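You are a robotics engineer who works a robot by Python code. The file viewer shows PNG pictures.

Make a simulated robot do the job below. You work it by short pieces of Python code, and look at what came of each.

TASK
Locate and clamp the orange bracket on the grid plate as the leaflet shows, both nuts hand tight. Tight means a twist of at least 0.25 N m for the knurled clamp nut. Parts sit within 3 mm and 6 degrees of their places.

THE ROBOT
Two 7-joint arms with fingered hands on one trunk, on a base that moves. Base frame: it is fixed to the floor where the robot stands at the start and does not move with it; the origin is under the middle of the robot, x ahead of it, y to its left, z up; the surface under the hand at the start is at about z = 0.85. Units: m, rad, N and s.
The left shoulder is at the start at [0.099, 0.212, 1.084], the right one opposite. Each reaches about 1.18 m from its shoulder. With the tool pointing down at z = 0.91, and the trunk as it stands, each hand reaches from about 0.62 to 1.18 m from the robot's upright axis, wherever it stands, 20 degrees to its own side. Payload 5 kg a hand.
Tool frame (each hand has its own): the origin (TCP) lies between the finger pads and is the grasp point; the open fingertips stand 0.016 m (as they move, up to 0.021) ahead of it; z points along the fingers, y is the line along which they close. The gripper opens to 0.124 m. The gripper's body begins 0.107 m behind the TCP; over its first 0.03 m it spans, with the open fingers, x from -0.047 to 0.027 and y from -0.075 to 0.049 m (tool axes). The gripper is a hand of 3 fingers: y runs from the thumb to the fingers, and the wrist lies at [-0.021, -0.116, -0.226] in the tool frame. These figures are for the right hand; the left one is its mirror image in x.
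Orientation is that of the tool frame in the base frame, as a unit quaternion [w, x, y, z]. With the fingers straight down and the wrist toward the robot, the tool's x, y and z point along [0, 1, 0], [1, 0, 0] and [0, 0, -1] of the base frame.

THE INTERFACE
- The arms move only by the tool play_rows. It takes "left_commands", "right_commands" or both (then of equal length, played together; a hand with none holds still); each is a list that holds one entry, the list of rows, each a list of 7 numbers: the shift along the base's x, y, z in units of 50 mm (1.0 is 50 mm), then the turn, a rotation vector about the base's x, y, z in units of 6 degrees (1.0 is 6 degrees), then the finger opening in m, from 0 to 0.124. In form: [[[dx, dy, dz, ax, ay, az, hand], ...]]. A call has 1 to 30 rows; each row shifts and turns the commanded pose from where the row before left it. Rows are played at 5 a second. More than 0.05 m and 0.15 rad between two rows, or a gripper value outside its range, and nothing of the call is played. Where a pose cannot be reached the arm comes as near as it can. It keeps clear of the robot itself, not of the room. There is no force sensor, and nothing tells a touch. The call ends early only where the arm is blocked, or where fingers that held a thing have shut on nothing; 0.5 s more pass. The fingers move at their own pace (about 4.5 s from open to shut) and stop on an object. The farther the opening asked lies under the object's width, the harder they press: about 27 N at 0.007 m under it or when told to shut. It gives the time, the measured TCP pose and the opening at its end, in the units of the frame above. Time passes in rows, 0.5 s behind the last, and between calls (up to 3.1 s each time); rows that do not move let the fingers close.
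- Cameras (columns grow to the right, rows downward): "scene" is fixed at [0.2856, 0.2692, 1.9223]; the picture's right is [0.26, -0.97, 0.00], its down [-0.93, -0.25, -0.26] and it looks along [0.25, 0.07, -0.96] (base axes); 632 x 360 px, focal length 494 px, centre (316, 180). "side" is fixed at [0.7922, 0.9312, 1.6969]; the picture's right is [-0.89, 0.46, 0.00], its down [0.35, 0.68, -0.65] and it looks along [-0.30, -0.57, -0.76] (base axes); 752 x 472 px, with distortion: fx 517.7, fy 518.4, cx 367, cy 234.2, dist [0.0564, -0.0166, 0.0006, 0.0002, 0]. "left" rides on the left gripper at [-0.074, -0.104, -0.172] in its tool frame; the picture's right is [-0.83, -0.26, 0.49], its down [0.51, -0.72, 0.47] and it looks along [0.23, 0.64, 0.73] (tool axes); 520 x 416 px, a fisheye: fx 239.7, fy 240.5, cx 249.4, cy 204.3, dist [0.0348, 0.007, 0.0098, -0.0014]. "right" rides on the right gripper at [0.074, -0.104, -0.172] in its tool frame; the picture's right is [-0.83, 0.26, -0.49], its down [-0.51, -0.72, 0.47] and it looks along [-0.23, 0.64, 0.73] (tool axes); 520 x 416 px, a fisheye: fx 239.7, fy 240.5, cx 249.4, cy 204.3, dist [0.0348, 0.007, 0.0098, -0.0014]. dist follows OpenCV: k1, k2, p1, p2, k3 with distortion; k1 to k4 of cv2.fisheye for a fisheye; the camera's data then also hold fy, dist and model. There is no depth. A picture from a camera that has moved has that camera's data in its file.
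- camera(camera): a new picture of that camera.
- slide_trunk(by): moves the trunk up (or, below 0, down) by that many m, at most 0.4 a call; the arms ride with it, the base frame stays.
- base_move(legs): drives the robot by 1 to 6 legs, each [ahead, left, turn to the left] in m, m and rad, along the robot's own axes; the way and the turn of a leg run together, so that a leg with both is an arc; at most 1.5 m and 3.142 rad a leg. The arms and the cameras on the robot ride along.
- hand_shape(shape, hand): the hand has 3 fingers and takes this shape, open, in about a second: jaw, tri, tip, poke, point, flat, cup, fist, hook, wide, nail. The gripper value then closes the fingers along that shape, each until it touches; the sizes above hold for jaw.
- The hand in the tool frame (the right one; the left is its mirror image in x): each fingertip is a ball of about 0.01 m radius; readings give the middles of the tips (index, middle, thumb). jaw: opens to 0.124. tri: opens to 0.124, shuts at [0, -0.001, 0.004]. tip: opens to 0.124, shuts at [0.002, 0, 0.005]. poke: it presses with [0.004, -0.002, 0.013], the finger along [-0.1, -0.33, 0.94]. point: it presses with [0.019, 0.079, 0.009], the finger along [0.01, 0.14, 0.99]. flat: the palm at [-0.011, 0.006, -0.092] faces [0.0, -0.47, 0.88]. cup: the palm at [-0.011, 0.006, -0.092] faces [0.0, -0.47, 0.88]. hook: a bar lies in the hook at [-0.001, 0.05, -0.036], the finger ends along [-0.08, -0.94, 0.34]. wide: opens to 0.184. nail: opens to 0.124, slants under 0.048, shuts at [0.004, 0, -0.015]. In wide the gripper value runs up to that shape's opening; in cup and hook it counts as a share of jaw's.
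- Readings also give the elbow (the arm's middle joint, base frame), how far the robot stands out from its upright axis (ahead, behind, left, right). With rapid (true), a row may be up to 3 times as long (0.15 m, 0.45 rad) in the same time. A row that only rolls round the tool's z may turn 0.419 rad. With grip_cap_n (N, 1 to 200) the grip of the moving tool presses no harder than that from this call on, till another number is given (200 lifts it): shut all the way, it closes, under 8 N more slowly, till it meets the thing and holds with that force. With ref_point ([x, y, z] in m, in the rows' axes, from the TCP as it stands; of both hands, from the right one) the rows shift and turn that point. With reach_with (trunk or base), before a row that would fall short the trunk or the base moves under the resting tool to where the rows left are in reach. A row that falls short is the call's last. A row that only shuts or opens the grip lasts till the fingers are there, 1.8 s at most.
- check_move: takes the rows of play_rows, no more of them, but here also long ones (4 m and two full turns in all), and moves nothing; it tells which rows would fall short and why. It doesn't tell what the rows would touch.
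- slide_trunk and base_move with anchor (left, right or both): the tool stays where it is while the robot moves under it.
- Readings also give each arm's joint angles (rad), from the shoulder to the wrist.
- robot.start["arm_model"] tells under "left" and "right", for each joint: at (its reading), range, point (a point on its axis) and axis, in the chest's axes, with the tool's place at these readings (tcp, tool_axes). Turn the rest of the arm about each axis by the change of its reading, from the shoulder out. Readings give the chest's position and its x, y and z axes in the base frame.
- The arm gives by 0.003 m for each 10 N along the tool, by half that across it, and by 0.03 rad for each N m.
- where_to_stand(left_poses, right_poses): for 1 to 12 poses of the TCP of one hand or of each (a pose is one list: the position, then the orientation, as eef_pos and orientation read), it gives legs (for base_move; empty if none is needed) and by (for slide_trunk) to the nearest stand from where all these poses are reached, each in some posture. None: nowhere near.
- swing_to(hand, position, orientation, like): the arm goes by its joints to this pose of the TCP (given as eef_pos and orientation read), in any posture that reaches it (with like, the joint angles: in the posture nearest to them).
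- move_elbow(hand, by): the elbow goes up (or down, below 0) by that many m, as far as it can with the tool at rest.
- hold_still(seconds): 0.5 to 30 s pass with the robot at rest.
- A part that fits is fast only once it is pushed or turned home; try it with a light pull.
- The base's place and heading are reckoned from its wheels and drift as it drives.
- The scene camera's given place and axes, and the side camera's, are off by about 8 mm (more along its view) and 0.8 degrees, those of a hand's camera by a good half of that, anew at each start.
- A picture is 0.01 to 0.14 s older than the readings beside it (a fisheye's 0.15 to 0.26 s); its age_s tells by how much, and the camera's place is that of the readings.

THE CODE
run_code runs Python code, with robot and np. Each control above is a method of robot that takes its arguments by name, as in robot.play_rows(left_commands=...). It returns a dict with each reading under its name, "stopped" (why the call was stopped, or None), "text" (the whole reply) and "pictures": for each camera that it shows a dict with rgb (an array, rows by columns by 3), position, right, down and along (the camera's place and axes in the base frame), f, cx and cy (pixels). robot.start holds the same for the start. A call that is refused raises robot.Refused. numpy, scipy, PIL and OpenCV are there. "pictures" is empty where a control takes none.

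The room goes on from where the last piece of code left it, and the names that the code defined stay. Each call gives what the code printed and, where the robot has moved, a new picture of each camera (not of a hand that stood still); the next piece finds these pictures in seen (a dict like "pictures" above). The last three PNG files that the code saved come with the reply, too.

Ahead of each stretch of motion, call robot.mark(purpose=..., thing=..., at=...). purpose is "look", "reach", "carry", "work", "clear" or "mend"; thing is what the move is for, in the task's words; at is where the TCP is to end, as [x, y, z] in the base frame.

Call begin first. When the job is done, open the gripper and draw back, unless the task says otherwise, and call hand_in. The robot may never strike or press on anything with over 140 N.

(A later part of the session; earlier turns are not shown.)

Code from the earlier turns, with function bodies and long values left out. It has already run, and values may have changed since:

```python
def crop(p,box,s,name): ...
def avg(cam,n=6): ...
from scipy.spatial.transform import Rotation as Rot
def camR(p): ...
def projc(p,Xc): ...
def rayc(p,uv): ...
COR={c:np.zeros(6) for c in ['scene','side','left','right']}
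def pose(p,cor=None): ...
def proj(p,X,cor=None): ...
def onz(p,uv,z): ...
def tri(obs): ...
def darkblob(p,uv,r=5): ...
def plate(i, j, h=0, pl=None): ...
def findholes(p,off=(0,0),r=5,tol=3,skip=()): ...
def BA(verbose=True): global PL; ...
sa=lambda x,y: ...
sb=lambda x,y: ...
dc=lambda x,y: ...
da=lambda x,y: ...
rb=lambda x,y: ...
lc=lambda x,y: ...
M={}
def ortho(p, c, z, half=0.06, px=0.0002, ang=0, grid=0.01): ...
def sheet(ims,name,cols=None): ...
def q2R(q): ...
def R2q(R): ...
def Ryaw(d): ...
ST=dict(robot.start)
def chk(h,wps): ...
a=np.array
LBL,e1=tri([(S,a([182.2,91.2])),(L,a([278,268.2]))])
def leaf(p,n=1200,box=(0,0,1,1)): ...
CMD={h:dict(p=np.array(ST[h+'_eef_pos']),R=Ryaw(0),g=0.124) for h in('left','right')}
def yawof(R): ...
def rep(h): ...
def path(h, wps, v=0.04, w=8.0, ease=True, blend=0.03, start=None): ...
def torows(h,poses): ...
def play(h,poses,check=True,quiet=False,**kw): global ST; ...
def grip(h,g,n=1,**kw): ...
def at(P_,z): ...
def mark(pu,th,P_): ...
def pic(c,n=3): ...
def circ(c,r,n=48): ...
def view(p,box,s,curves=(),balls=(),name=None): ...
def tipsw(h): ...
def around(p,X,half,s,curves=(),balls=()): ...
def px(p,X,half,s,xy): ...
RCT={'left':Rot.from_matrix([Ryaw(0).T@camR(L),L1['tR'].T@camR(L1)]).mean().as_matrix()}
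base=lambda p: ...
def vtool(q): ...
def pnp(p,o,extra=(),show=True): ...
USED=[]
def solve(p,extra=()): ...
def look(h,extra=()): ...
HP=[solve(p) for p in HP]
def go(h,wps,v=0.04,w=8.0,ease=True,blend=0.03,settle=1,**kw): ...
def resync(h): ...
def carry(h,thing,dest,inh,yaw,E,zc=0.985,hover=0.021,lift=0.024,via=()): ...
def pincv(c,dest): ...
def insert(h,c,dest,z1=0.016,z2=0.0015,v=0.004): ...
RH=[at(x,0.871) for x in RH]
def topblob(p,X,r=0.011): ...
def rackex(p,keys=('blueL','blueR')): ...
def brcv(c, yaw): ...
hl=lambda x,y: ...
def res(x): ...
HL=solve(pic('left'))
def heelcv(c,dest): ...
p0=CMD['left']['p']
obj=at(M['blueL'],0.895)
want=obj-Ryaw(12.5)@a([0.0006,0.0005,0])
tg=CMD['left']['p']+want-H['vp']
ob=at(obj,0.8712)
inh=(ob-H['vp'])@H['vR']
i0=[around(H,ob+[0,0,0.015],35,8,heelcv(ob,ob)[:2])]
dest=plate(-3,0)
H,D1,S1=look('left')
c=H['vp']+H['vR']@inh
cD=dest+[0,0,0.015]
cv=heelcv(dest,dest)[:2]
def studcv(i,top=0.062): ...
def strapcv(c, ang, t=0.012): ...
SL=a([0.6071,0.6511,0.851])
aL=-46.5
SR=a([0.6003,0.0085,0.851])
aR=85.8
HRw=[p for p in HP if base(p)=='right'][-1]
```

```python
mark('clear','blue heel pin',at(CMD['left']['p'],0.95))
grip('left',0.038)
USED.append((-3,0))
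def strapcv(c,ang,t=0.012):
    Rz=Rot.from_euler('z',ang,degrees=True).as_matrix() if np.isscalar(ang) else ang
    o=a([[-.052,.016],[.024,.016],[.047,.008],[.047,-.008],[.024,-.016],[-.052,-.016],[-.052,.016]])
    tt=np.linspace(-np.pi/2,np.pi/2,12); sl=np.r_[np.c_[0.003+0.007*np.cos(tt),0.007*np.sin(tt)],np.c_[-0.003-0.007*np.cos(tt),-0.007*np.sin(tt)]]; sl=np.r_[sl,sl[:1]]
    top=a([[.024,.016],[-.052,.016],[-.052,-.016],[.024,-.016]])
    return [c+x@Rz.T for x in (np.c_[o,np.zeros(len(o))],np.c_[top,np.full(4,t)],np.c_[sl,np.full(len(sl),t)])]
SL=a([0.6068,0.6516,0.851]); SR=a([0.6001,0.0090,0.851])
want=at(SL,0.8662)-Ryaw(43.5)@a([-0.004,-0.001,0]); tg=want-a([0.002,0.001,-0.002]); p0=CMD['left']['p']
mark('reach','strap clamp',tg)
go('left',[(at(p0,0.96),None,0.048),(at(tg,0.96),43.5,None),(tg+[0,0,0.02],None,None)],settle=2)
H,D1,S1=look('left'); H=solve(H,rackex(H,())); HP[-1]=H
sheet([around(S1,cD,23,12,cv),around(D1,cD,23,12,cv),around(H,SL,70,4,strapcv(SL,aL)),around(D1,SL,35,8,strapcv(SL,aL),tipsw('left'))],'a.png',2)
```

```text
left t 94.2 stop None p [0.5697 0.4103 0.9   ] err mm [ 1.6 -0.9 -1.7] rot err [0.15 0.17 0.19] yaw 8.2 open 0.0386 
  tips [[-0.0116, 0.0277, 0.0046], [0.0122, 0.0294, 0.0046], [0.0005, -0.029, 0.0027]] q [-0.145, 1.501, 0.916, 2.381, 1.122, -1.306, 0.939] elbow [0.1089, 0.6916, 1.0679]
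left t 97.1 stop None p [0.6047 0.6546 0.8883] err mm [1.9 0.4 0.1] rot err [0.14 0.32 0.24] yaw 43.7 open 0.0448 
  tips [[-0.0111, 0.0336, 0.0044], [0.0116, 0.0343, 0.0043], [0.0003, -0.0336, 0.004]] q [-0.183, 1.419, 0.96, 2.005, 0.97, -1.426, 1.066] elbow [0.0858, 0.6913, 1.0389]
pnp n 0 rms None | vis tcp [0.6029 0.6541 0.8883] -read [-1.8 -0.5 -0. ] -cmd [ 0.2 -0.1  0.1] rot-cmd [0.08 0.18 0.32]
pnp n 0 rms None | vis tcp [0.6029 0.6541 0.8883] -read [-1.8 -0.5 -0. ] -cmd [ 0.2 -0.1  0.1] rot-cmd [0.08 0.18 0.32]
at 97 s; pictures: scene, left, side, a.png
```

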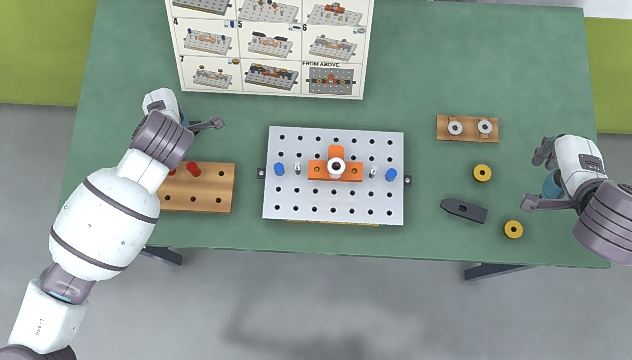

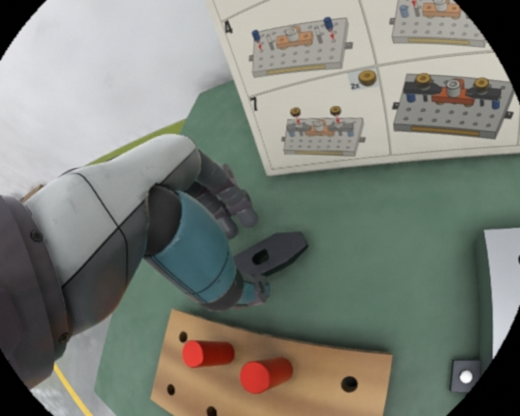

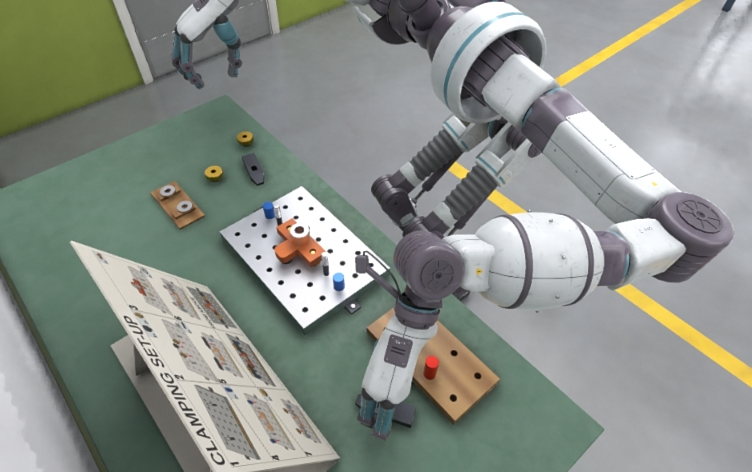

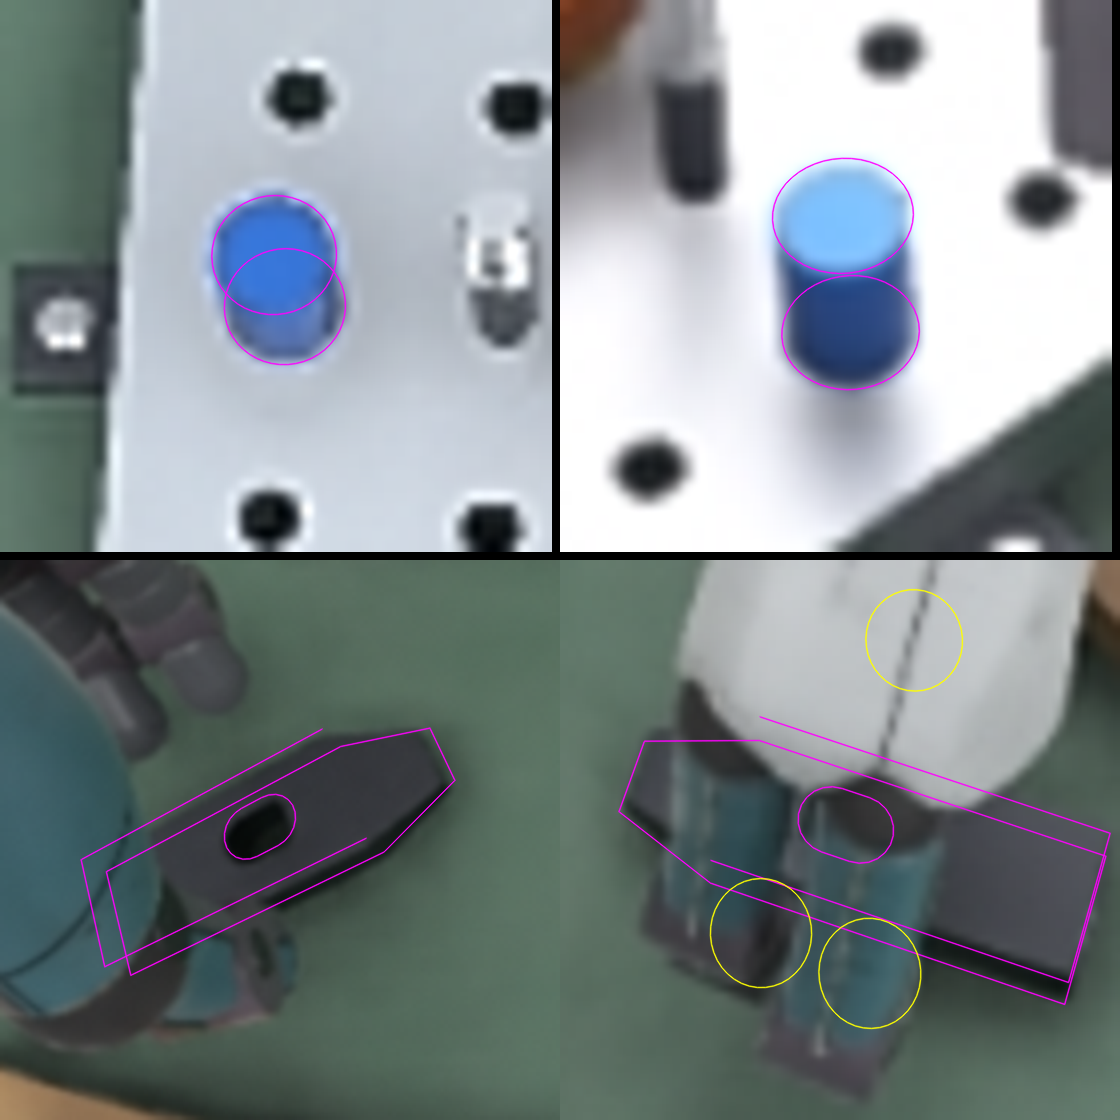

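```python
for k in ('blueL','blueR'):
    g=at(M[k],0.871); Dq=pic('side',2) if k=='blueL' else Dq
    b=darkblob(Dq,proj(Dq,g)[0],6); RH.append(onz(Dq,b,0.871)[0] if b is not None else g)
print(RH[-2:])
ex=rackex(H,())+[(SL+[0,0,0.012],px(H,SL,70,4,(258,272))[1]),(LBL,a([269.5,175])),(M['tab'],a([466,377.5]))]
H=solve(H,ex); HP[-1]=H; print([(proj(H,X)[0]-b).round(1) for X,b in ex])
tg=CMD['left']['p']+want-H['vp']
go('left',[(tg,None,0.042)],v=0.009,settle=0)
grip('left',0.0,grip_cap_n=18)
H,D1,S1=look('left'); H=solve(H,rackex(H,())); HP[-1]=H
inh=(SL-H['vp'])@H['vR']; print(inh)
sheet([around(H,SL,70,5,strapcv(SL,aL)),around(D1,SL,35,10,strapcv(SL,aL),tipsw('left'))],'a.png',2)
```

```text
[array([0.49866232, 0.69637182, 0.871     ]), array([0.53373084, 0.53537744, 0.871     ])]
pnp n 0 rms None | vis tcp [0.6035 0.6562 0.8883] -read [-1.2  1.6  0. ] -cmd [0.7 2.  0.1] rot-cmd [-0.1  -0.05  0.57]
[array([-0.4,  0.2]), array([ 1.7, -0.1]), array([-0.7,  0.1]), array([ 0.1, -0.1])]
left t 98.3 stop None p [0.6048 0.6523 0.8664] err mm [ 0.8 -0.9  0.3] rot err [0.14 0.32 0.24] yaw 43.7 open 0.0421 
  tips [[-0.0122, 0.0306, 0.005], [0.0126, 0.0314, 0.0047], [0.0006, -0.0313, 0.003]] q [-0.197, 1.414, 0.925, 2.007, 0.946, -1.389, 1.089] elbow [0.0808, 0.6899, 1.0355]
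left t 99.9 stop None p [0.6047 0.6518 0.8664] err mm [ 0.7 -1.4  0.3] rot err [-0.01  0.26  0.24] yaw 43.7 open 0.0271 
  tips [[-0.0116, 0.022, 0.005], [0.013, 0.0227, 0.004], [-0.0008, -0.0251, 0.003]] q [-0.197, 1.414, 0.925, 2.007, 0.946, -1.389, 1.089] elbow [0.0808, 0.6899, 1.0355]
pnp n 0 rms None | vis tcp [0.6037 0.6526 0.8668] -read [-1.   0.8  0.4] -cmd [-0.3 -0.6  0.7] rot-cmd [0.08 0.21 0.28]
pnp n 0 rms None | vis tcp [0.6041 0.6544 0.867 ] -read [-0.6  2.6  0.6] -cmd [0.1 1.2 1. ] rot-cmd [0.19 0.2  0.26]
[-3.97219564e-03 -2.97509965e-05  1.60226052e-02]
at 100 s; pictures: scene, left, side, a.png
```

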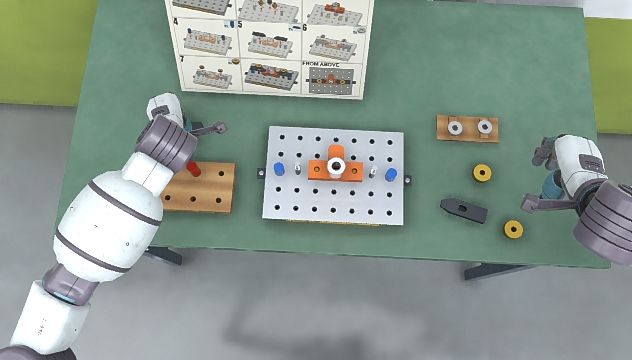

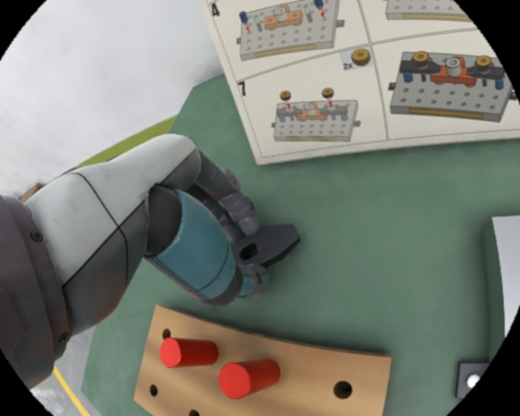

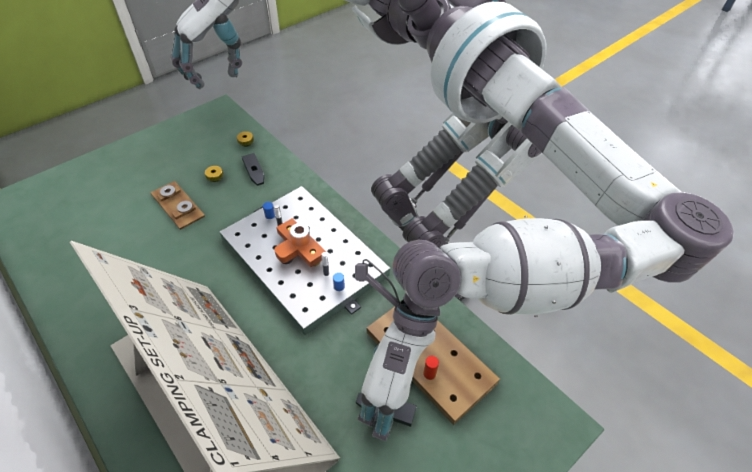

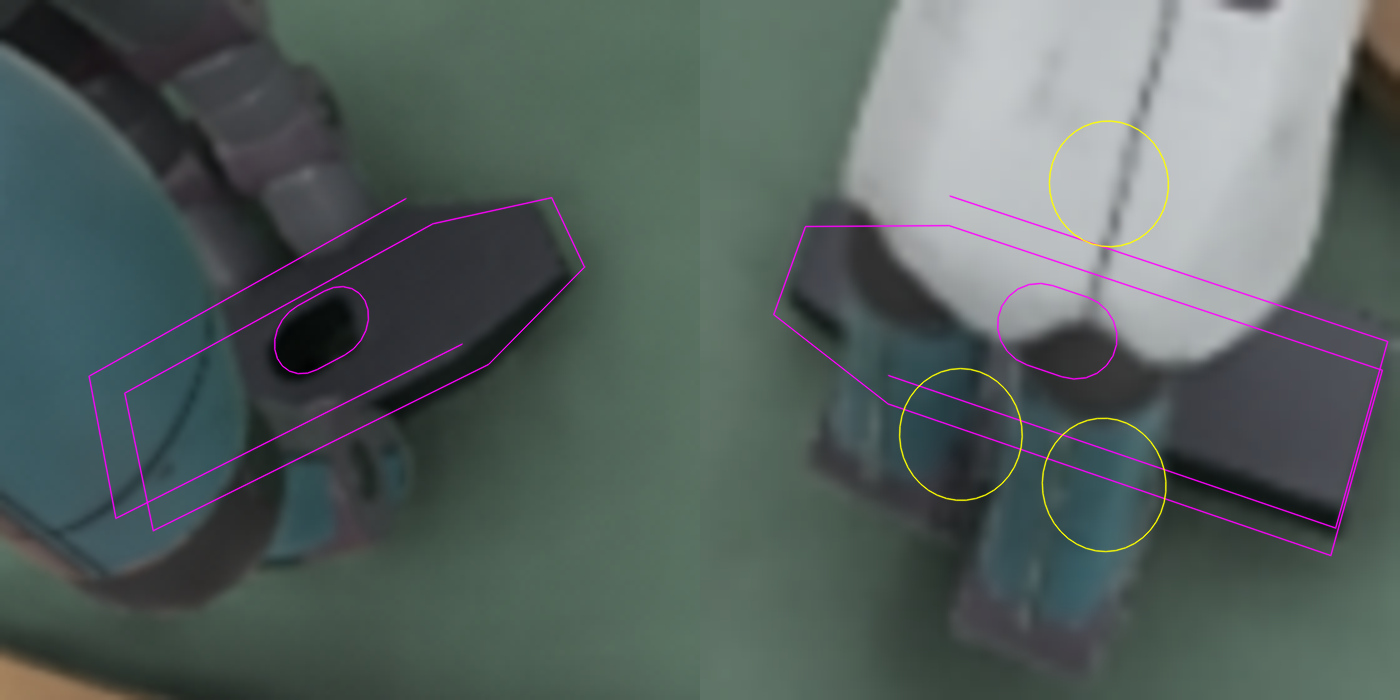

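```python
inh=a([-0.0032,-0.0012,0.0155])
dest=plate(-2,0,0.032)
carry('left','strap clamp',dest,inh,12.5,a([0.0033,0.001,-0.001]),zc=0.98,hover=0.037,lift=0.016)
H,D1,S1=look('left')
c=H['vp']+H['vR']@inh; print((c-dest)*1000); cD=c+[0,0,0.006]
cv=strapcv(c,-77.5)+studcv(-2)[:1]; R1=solve(pic('right'))
sheet([around(H,cD,70,6,cv),around(D1,cD,35,12,cv),around(S1,cD,35,12,cv)],'a.png',2)
```

```text
left t 103.5 stop None p [0.58   0.3768 0.958 ] err mm [ 3.   0.1 -3.8] rot err [-0.09  0.07  0.  ] yaw 12.5 open 0.0268 
  tips [[-0.0116, 0.022, 0.005], [0.0129, 0.0236, 0.0048], [0.0005, -0.0249, 0.003]] q [-0.143, 1.639, 1.026, 2.384, 1.213, -1.407, 1.108] elbow [0.1565, 0.6864, 1.1192]
pnp n 21 rms 0.08 | vis tcp [0.5815 0.3777 0.9589] -read [1.5 0.9 0.9] -cmd [ 4.5  1.  -2.9] rot-cmd [-0.02  0.48 -0.28]
[1.07516795e+00 2.86128277e-02 3.51392078e+01]
pnp n 10 rms 0.15 | vis tcp [ 0.6205 -0.0629  1.0769] -read [-0.1 -2.4 -2.4] -cmd [ 0.5 -2.9 -3.1] rot-cmd [ 0.08  0.19 -0.23]
at 104 s; pictures: scene, left, side, a.png
```

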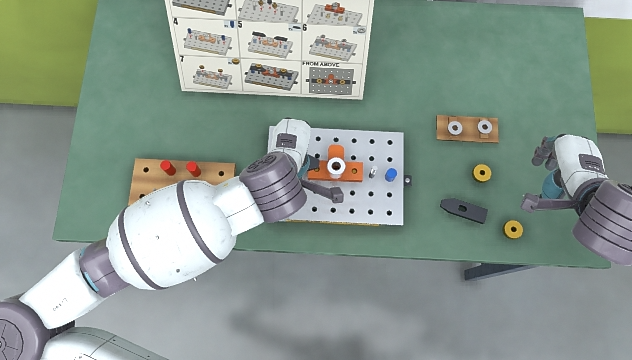

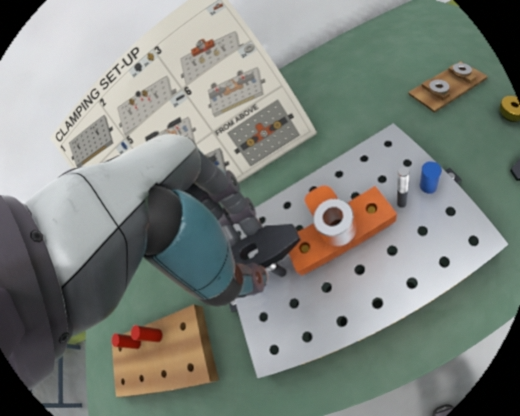

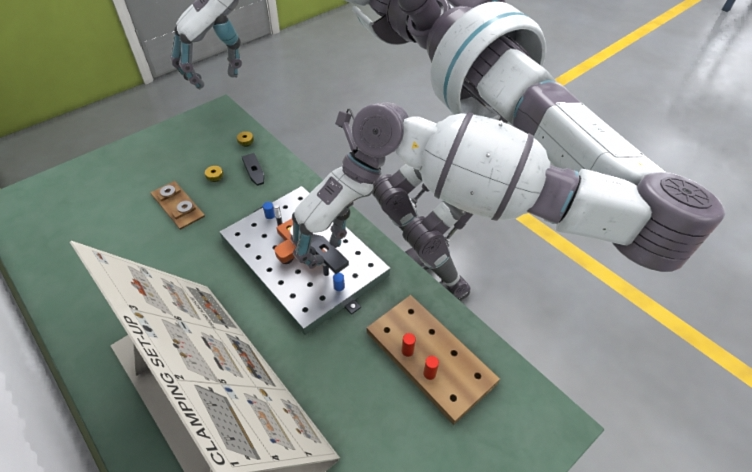

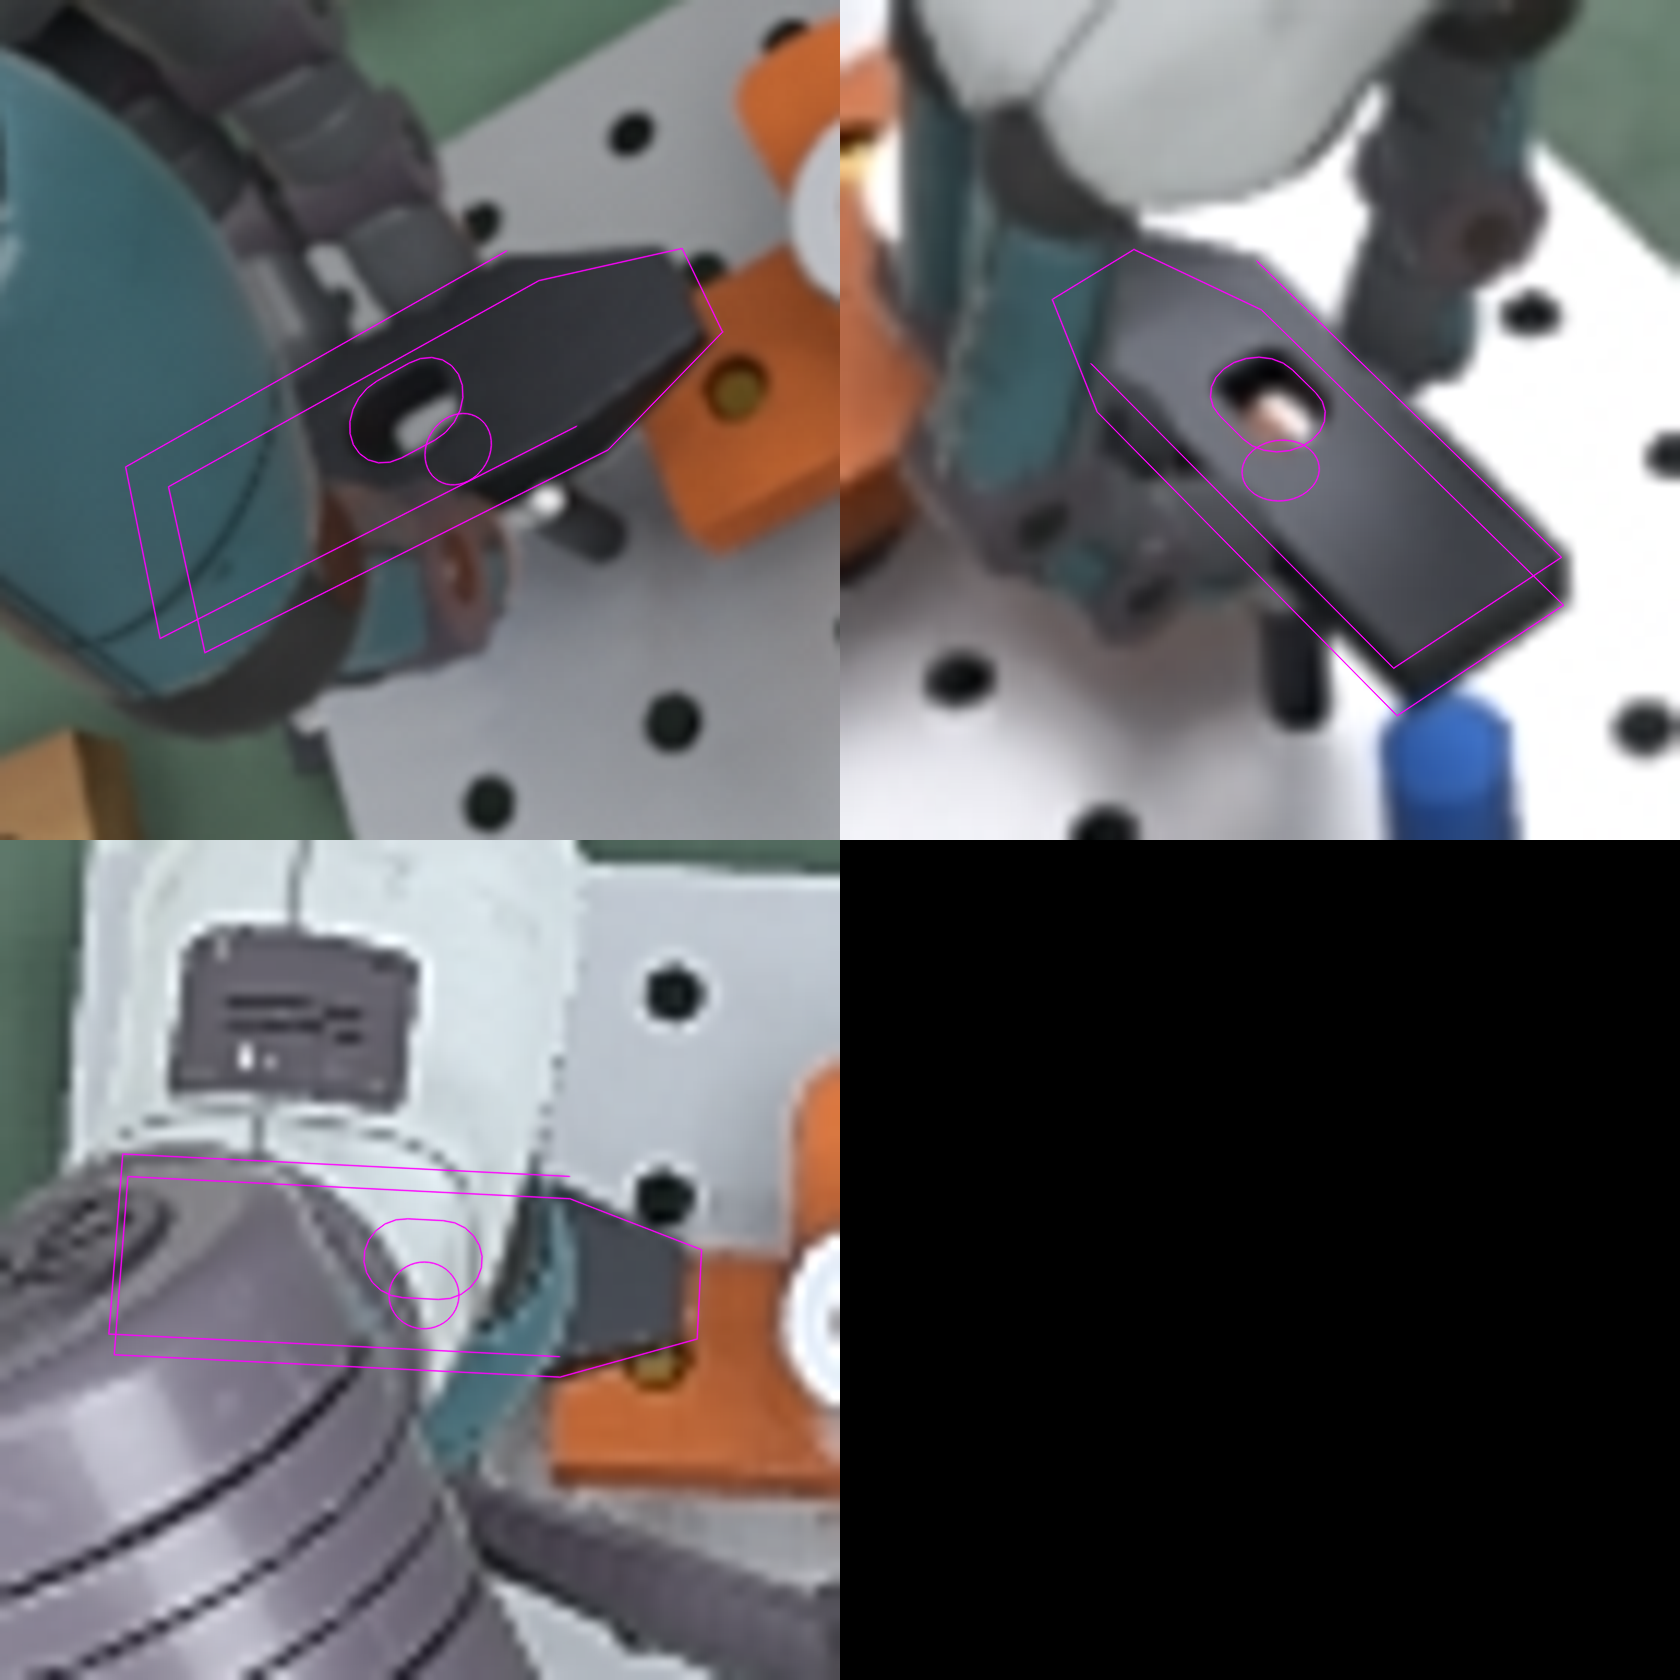

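```python
X,e=tri([px(H,cD,70,6,(402,410)),px(D1,cD,35,12,(432,399))]); print((X-c-[0,0,0.012])*1000,e)
c=X-[0,0,0.012]; inh=(c-H['vp'])@H['vR']; print((c-dest)*1000)
insert('left',c,dest,z1=0.033,z2=0.0005,v=0.005)
H,D1,S1=look('left')
c=H['vp']+H['vR']@inh; print((c-dest)*1000); cD=dest+[0,0,0.006]
cv=strapcv(dest,-77.5)+studcv(-2)[:1]
sheet([around(H,cD,70,4,cv),around(D1,cD,35,8,cv),around(S1,cD,35,8,cv)],'a.png',3)
```

```text
[-0.45106226  0.02348561  1.11406629] [-0.02  0.07 -0.16 -0.02]
[ 0.62410569  0.05209844 36.25327413]
left t 105.6 stop None p [0.5794 0.3774 0.9246] err mm [ 3.   0.8 -1.4] rot err [0.   0.   0.09] yaw 12.6 open 0.0263 
  tips [[-0.0116, 0.022, 0.005], [0.0129, 0.0236, 0.0048], [0.0005, -0.0249, 0.003]] q [-0.18, 1.623, 0.974, 2.402, 1.136, -1.361, 1.134] elbow [0.1533, 0.688, 1.1094]
pnp n 19 rms 0.08 | vis tcp [0.5813 0.3783 0.9269] -read [1.9 0.9 2.3] -cmd [4.9 1.7 0.9] rot-cmd [-0.25  0.45  0.01]
[0.38711925 0.56533533 4.26144113]
at 106 s; pictures: scene, left, side, a.png
```

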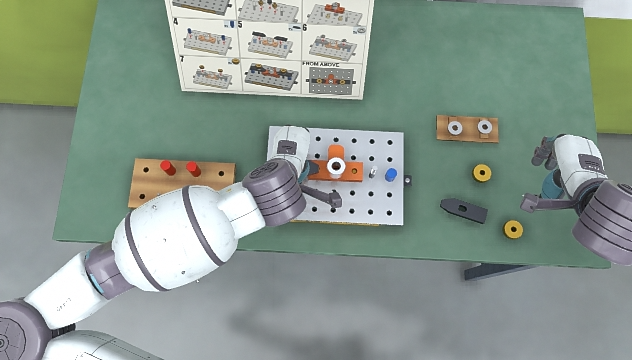

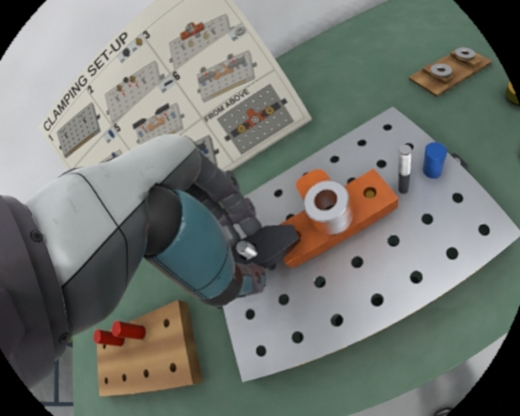

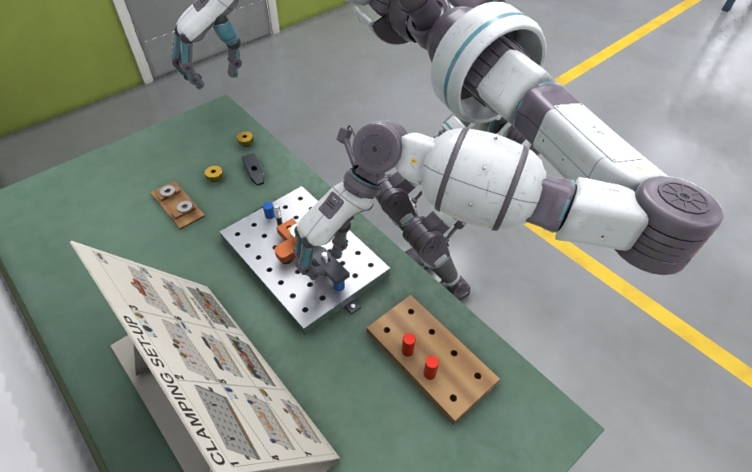

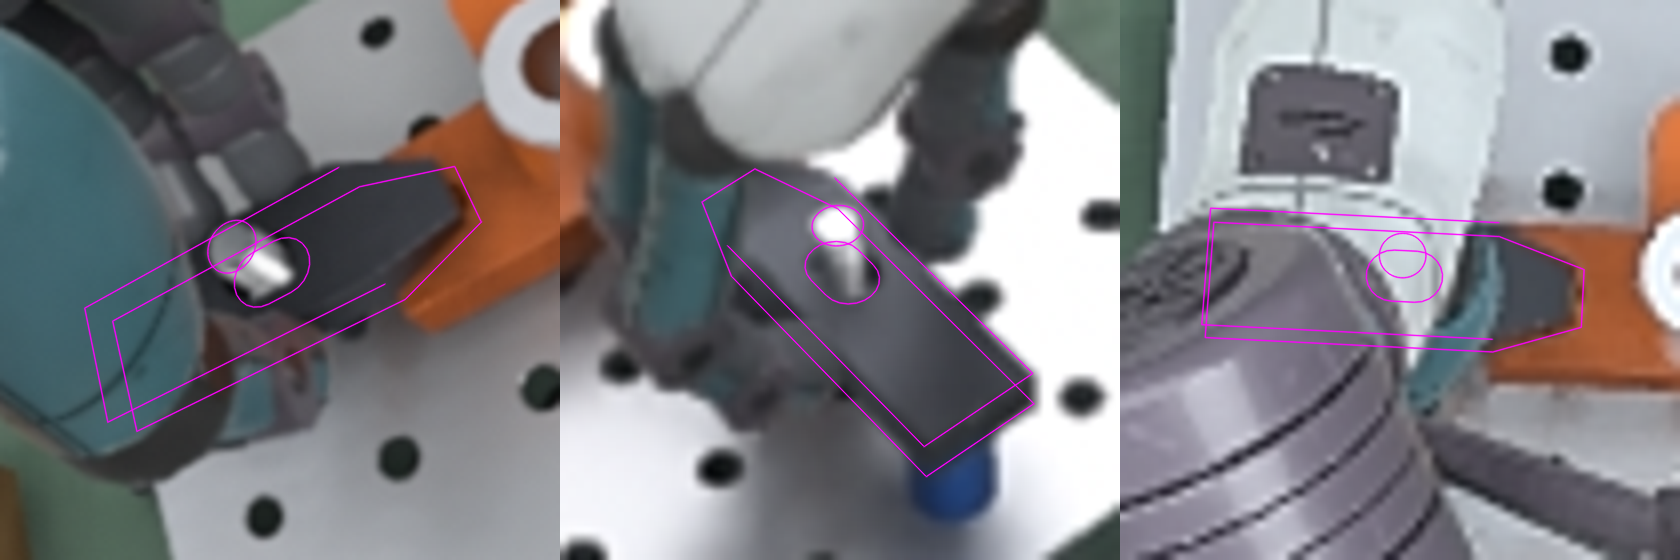

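```python
go('left',[(CMD['left']['p']+[-0.0002,-0.0005,-0.0036],None,None)],v=0.002,ease=False,settle=0)
W=a([0.58,0.60,0.97]); mark('clear','strap clamp',W)
grip('left',0.048)
p0=CMD['left']['p']
go('left',[(at(p0,0.975),None,None),(W,-15,None)],settle=0)
want=at(SR,0.8665)-Ryaw(aR-90)@a([0.004,-0.001,0]); tg=want-a([0.001,-0.0025,-0.0015]); p0=CMD['right']['p']
S1=pic('scene'); D1=pic('side')
i0=[around(S1,cD,35,8,cv),around(D1,cD,35,8,cv)]
mark('reach','strap clamp',tg)
go('right',[(at(tg,0.94),aR-90,0.048),(tg+[0,0,0.02],None,None)],settle=2)
H,D1,S1=look('right'); HL=solve(pic('left'))
sheet(i0+[around(HL,cD,70,4,cv),around(H,SR,70,4,strapcv(SR,aR),tipsw('right')),around(D1,SR,35,8,strapcv(SR,aR),tipsw('right'))],'a.png',3)
```

```text
left t 106.2 stop None p [0.579  0.3772 0.9224] err mm [ 2.8  1.1 -0. ] rot err [-0.07 -0.09  0.  ] yaw 12.5 open 0.0263 
  tips [[-0.0116, 0.022, 0.005], [0.0129, 0.0236, 0.0048], [0.0001, -0.025, 0.003]] q [-0.18, 1.621, 0.97, 2.403, 1.131, -1.36, 1.136] elbow [0.1532, 0.6899, 1.1092]
left t 107.8 stop None p [0.5782 0.376  0.921 ] err mm [ 2.  -0.1 -1.4] rot err [-0.09  0.07  0.16] yaw 12.7 open 0.0482 
  tips [[-0.0119, 0.0337, 0.0049], [0.0131, 0.0339, 0.0051], [-0.0001, -0.035, 0.0029]] q [-0.183, 1.621, 0.967, 2.403, 1.127, -1.358, 1.138] elbow [0.1508, 0.6872, 1.1073]
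left t 110.1 stop None p [0.5839 0.6004 0.9692] err mm [ 3.9  0.4 -0.8] rot err [-0.09 -0.07 -0.11] yaw -15.1 open 0.0483 
  tips [[-0.0119, 0.0337, 0.0049], [0.0131, 0.0339, 0.0051], [-0.0001, -0.035, 0.0029]] q [-0.061, 1.365, 1.073, 1.913, 1.6, -1.326, -0.086] elbow [0.0682, 0.6845, 1.0236]
right t 112.0 stop None p [0.6008 0.0073 0.8889] err mm [ 1.  -0.1  0.9] rot err [0.   0.   0.15] yaw -4.1 open 0.0456 
  tips [[0.0127, 0.0338, 0.0051], [-0.013, 0.0334, 0.0054], [0.0005, -0.0336, 0.0042]] q [2.258, 0.59, -1.55, 2.314, 1.005, -1.712, 1.747] elbow [0.5186, -0.4459, 1.1096]
pnp n 7 rms 0.04 | vis tcp [0.602  0.0041 0.8858] -read [ 1.2 -3.2 -3.1] -cmd [ 2.2 -3.3 -2.2] rot-cmd [-0.02  0.4   0.16]
pnp n 23 rms 0.08 | vis tcp [0.5845 0.5994 0.9681] -read [ 1.7  0.2 -0.1] -cmd [ 4.5 -0.6 -1.9] rot-cmd [-0.19  0.39 -0.12]
at 112 s; pictures: scene, right, left, side, a.png
```

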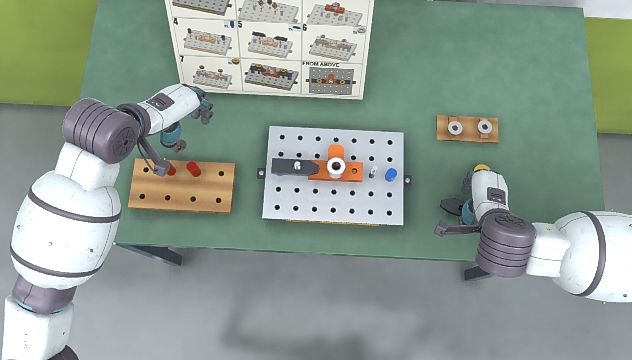

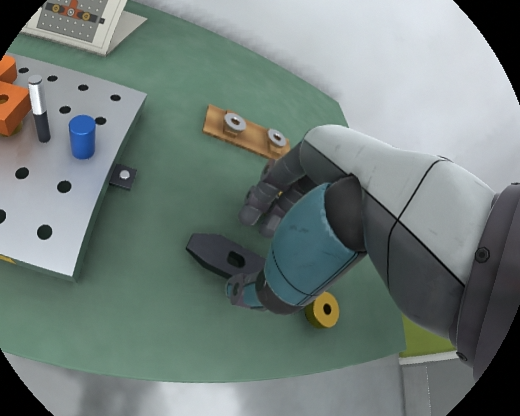

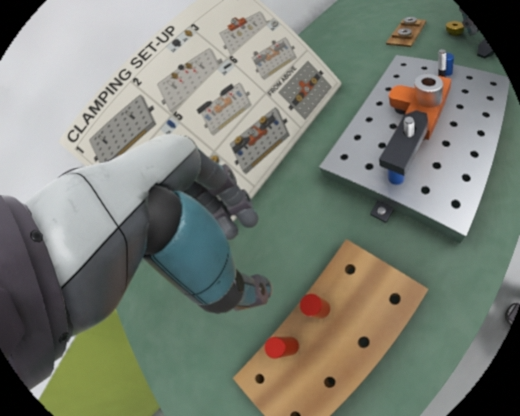

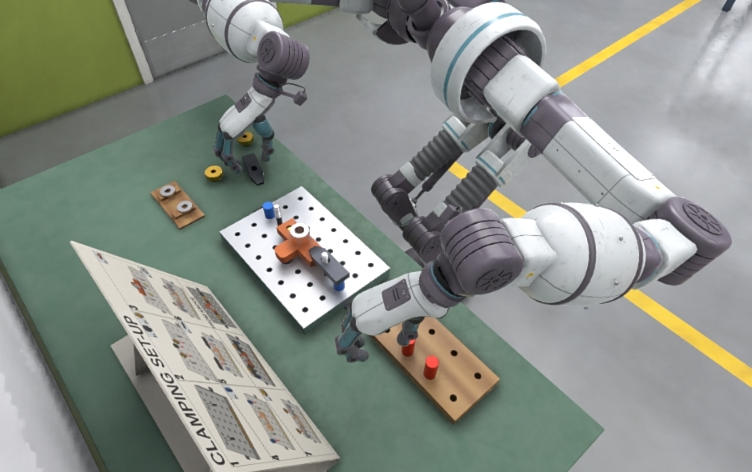

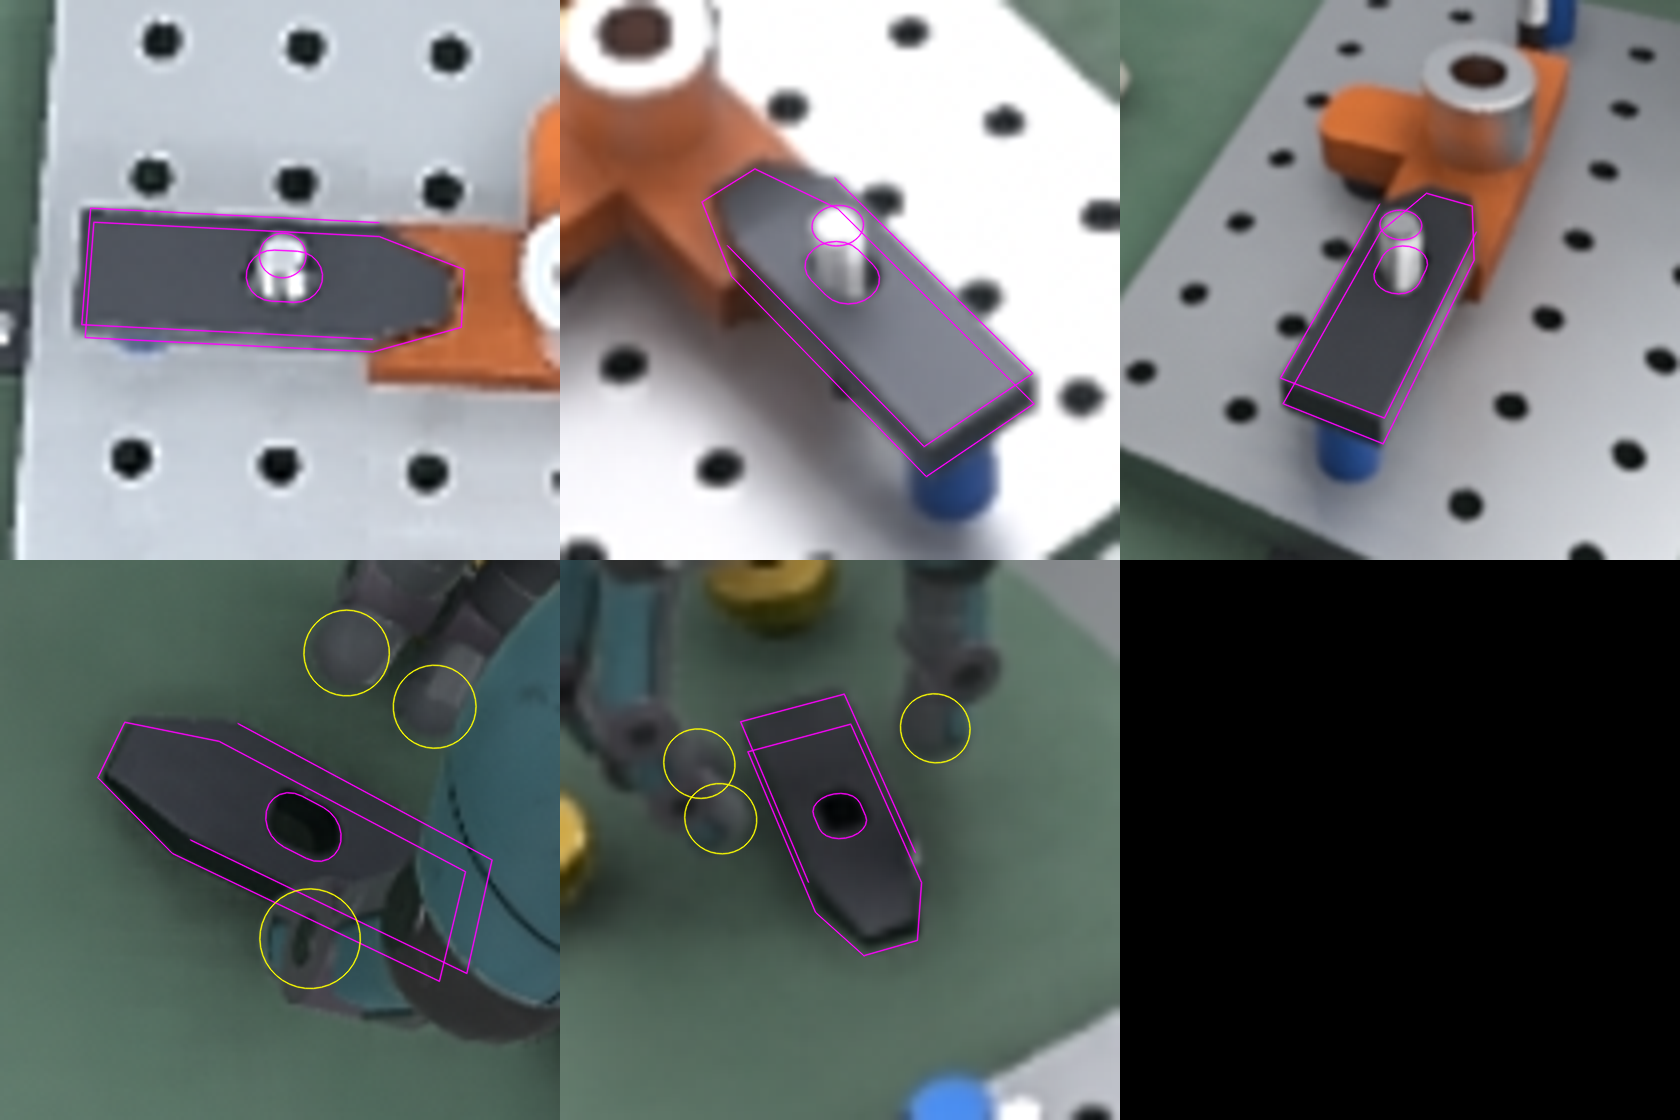

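```python
ti,e=tri([px(H,SR,70,4,(347,93)),px(D1,SR,35,8,(161,257))]); tm,e2=tri([px(H,SR,70,4,(436,146)),px(D1,SR,35,8,(139,202))])
print(e,e2,(ti-H['vp'])@H['vR'],(tm-H['vp'])@H['vR'],ST['right_fingertips'])
zt=np.mean([((ti-H['vp'])@H['vR'])[2],((tm-H['vp'])@H['vR'])[2]]); print(zt)
want[2]=0.851+0.0102+np.clip(zt,0.002,0.005); print(want)
tg=CMD['right']['p']+want-H['vp']
go('right',[(tg,None,0.042)],v=0.009,settle=0)
grip('right',0.0,grip_cap_n=18)
H,D1,S1=look('right')
inh=(SR-H['vp'])@H['vR']; print(inh)
sheet([around(H,SR,70,5,strapcv(SR,aR)),around(D1,SR,35,10,strapcv(SR,aR),tipsw('right'))],'a.png',2)
```

```text
[ 0.03 -0.01  0.06  0.05] [ 0.01 -0.    0.02  0.02] [0.01581661 0.03211746 0.00135444] [-0.00996339  0.03195099  0.00156592] [[0.0127, 0.0338, 0.0051], [-0.013, 0.0334, 0.0054], [0.0005, -0.0336, 0.0042]]
0.001460179739748013
[0.60080436 0.0049375  0.8632    ]
right t 113.2 stop None p [0.5999 0.0076 0.8664] err mm [ 1.3 -0.7  1. ] rot err [0.01 0.16 0.15] yaw -4.1 open 0.0416 
  tips [[0.0122, 0.0294, 0.0048], [-0.0119, 0.0299, 0.0043], [-0.0006, -0.0327, 0.0043]] q [2.232, 0.586, -1.585, 2.318, 0.962, -1.696, 1.765] elbow [0.5163, -0.4471, 1.096]
right t 114.7 stop None p [0.5997 0.0076 0.8662] err mm [ 1.1 -0.7  0.8] rot err [0.01 0.16 0.07] yaw -4.1 open 0.0273 
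  tips [[0.0123, 0.0222, 0.005], [-0.0118, 0.0228, 0.0044], [-0.0001, -0.0235, 0.0031]] q [2.232, 0.586, -1.583, 2.318, 0.963, -1.696, 1.763] elbow [0.5179, -0.4476, 1.0947]
pnp n 6 rms 0.05 | vis tcp [0.5999 0.0054 0.864 ] -read [ 0.2 -2.2 -2.2] -cmd [ 1.3 -2.9 -1.3] rot-cmd [0.14 0.52 0.17]
[3.61707287e-03 9.52127794e-05 1.30301285e-02]
at 115 s; pictures: scene, right, side, a.png
```

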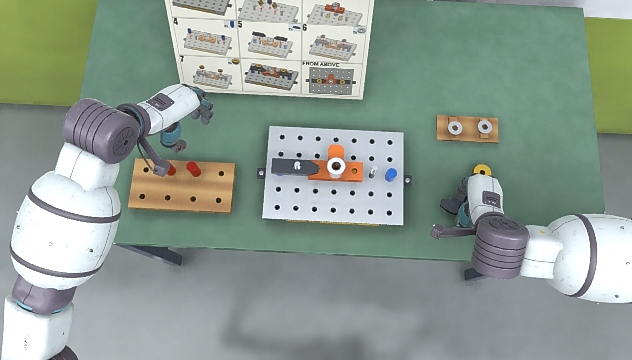

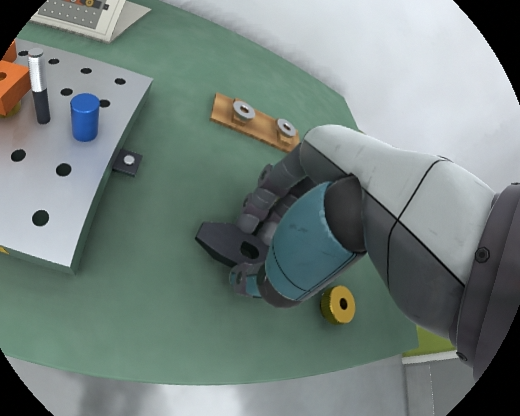

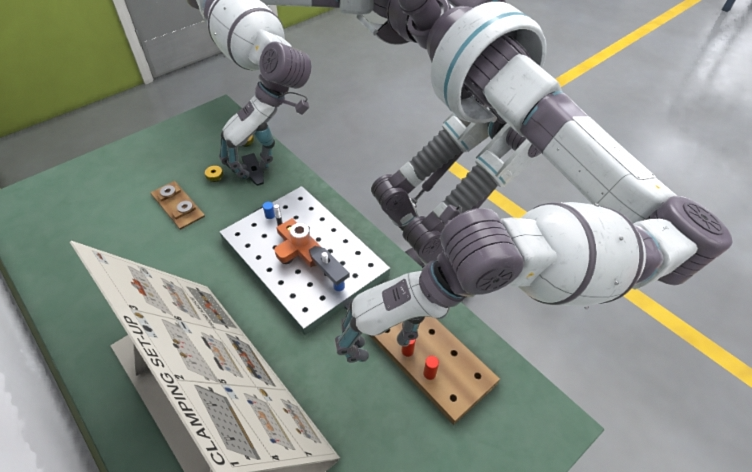

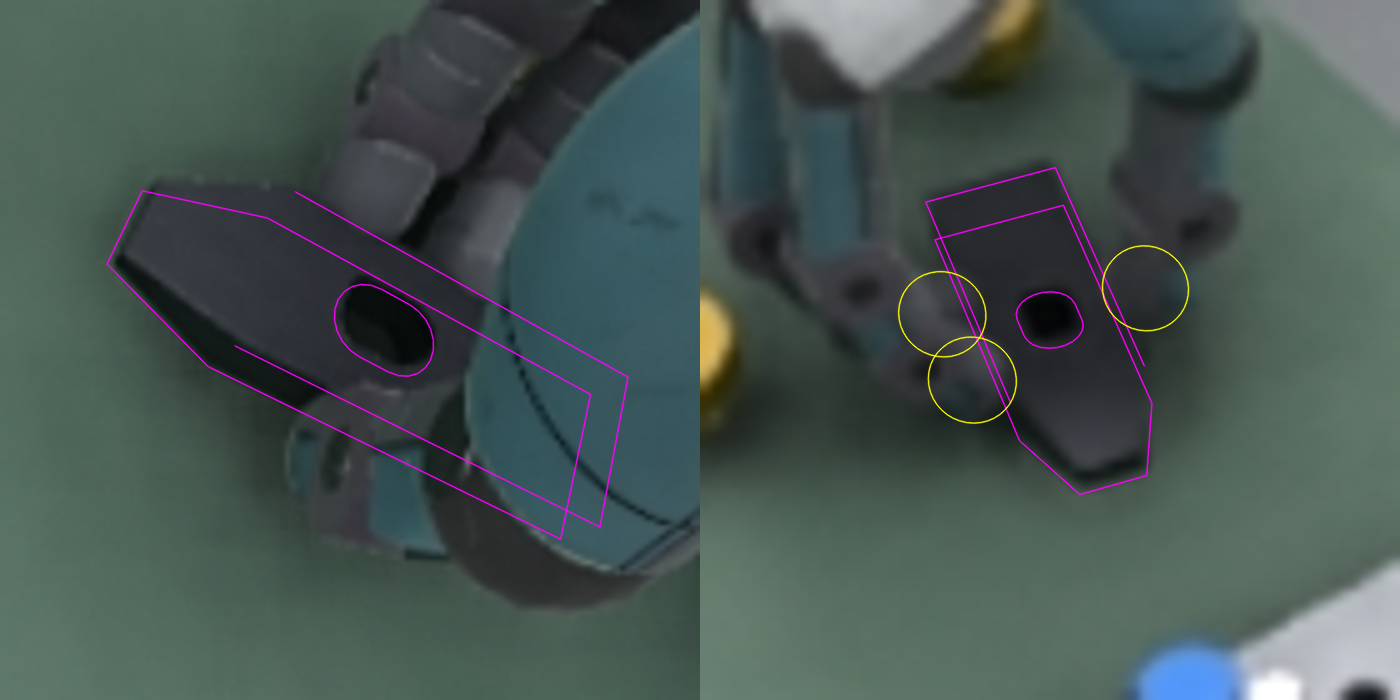

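```python
COR['right'][:3]+=RCT['right'].T@(-a([0.0028,-0.0013,-0.003]))
for p in HP: vtool(p)
inh=(SR+[0.0003,0,0.0012]-H['vp'])@H['vR']; print(inh,(H['vp']-H['cmd']['p'])*1000)
dest=plate(2,0,0.032)
carry('right','strap clamp',dest,inh,12.5,a([0.0005,0.0,0.001]),zc=0.98,hover=0.037,lift=0.016)
H,D1,S1=look('right'); HL=solve(pic('left'))
c=H['vp']+H['vR']@inh; print((c-dest)*1000); cD=c+[0,0,0.006]
cv=strapcv(c,102.5)+studcv(2)[:1]
sheet([around(H,cD,70,6,cv),around(D1,cD,35,12,cv),around(S1,cD,35,12,cv),around(HL,cD,35,12,cv)],'a.png',2)
```

```text
[0.00084023 0.00168339 0.01482746] [ 0.20091482 -0.0088893   1.67306396]
right t 118.0 stop None p [0.6117 0.2158 0.9594] err mm [-0.8 -1.1  0.3] rot err [-0.02  0.16  0.  ] yaw 12.5 open 0.0269 
  tips [[0.0123, 0.0222, 0.005], [-0.0113, 0.0237, 0.0057], [-0.0001, -0.0235, 0.0031]] q [2.344, 0.188, -1.489, 1.979, 1.101, -1.614, 1.553] elbow [0.5718, -0.2677, 1.1618]
pnp n 19 rms 0.07 | vis tcp [0.6121 0.2157 0.9613] -read [ 0.4 -0.1  1.9] -cmd [-0.4 -1.2  2.2] rot-cmd [-0.05  0.57 -0.11]
pnp n 22 rms 0.04 | vis tcp [0.5849 0.5995 0.9689] -read [2.3 0.1 1.2] -cmd [ 4.9 -0.5 -1.1] rot-cmd [-0.21  0.39 -0.15]
[-1.0383615  -1.24405541 38.16386623]
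at 118 s; pictures: scene, right, side, a.png
```

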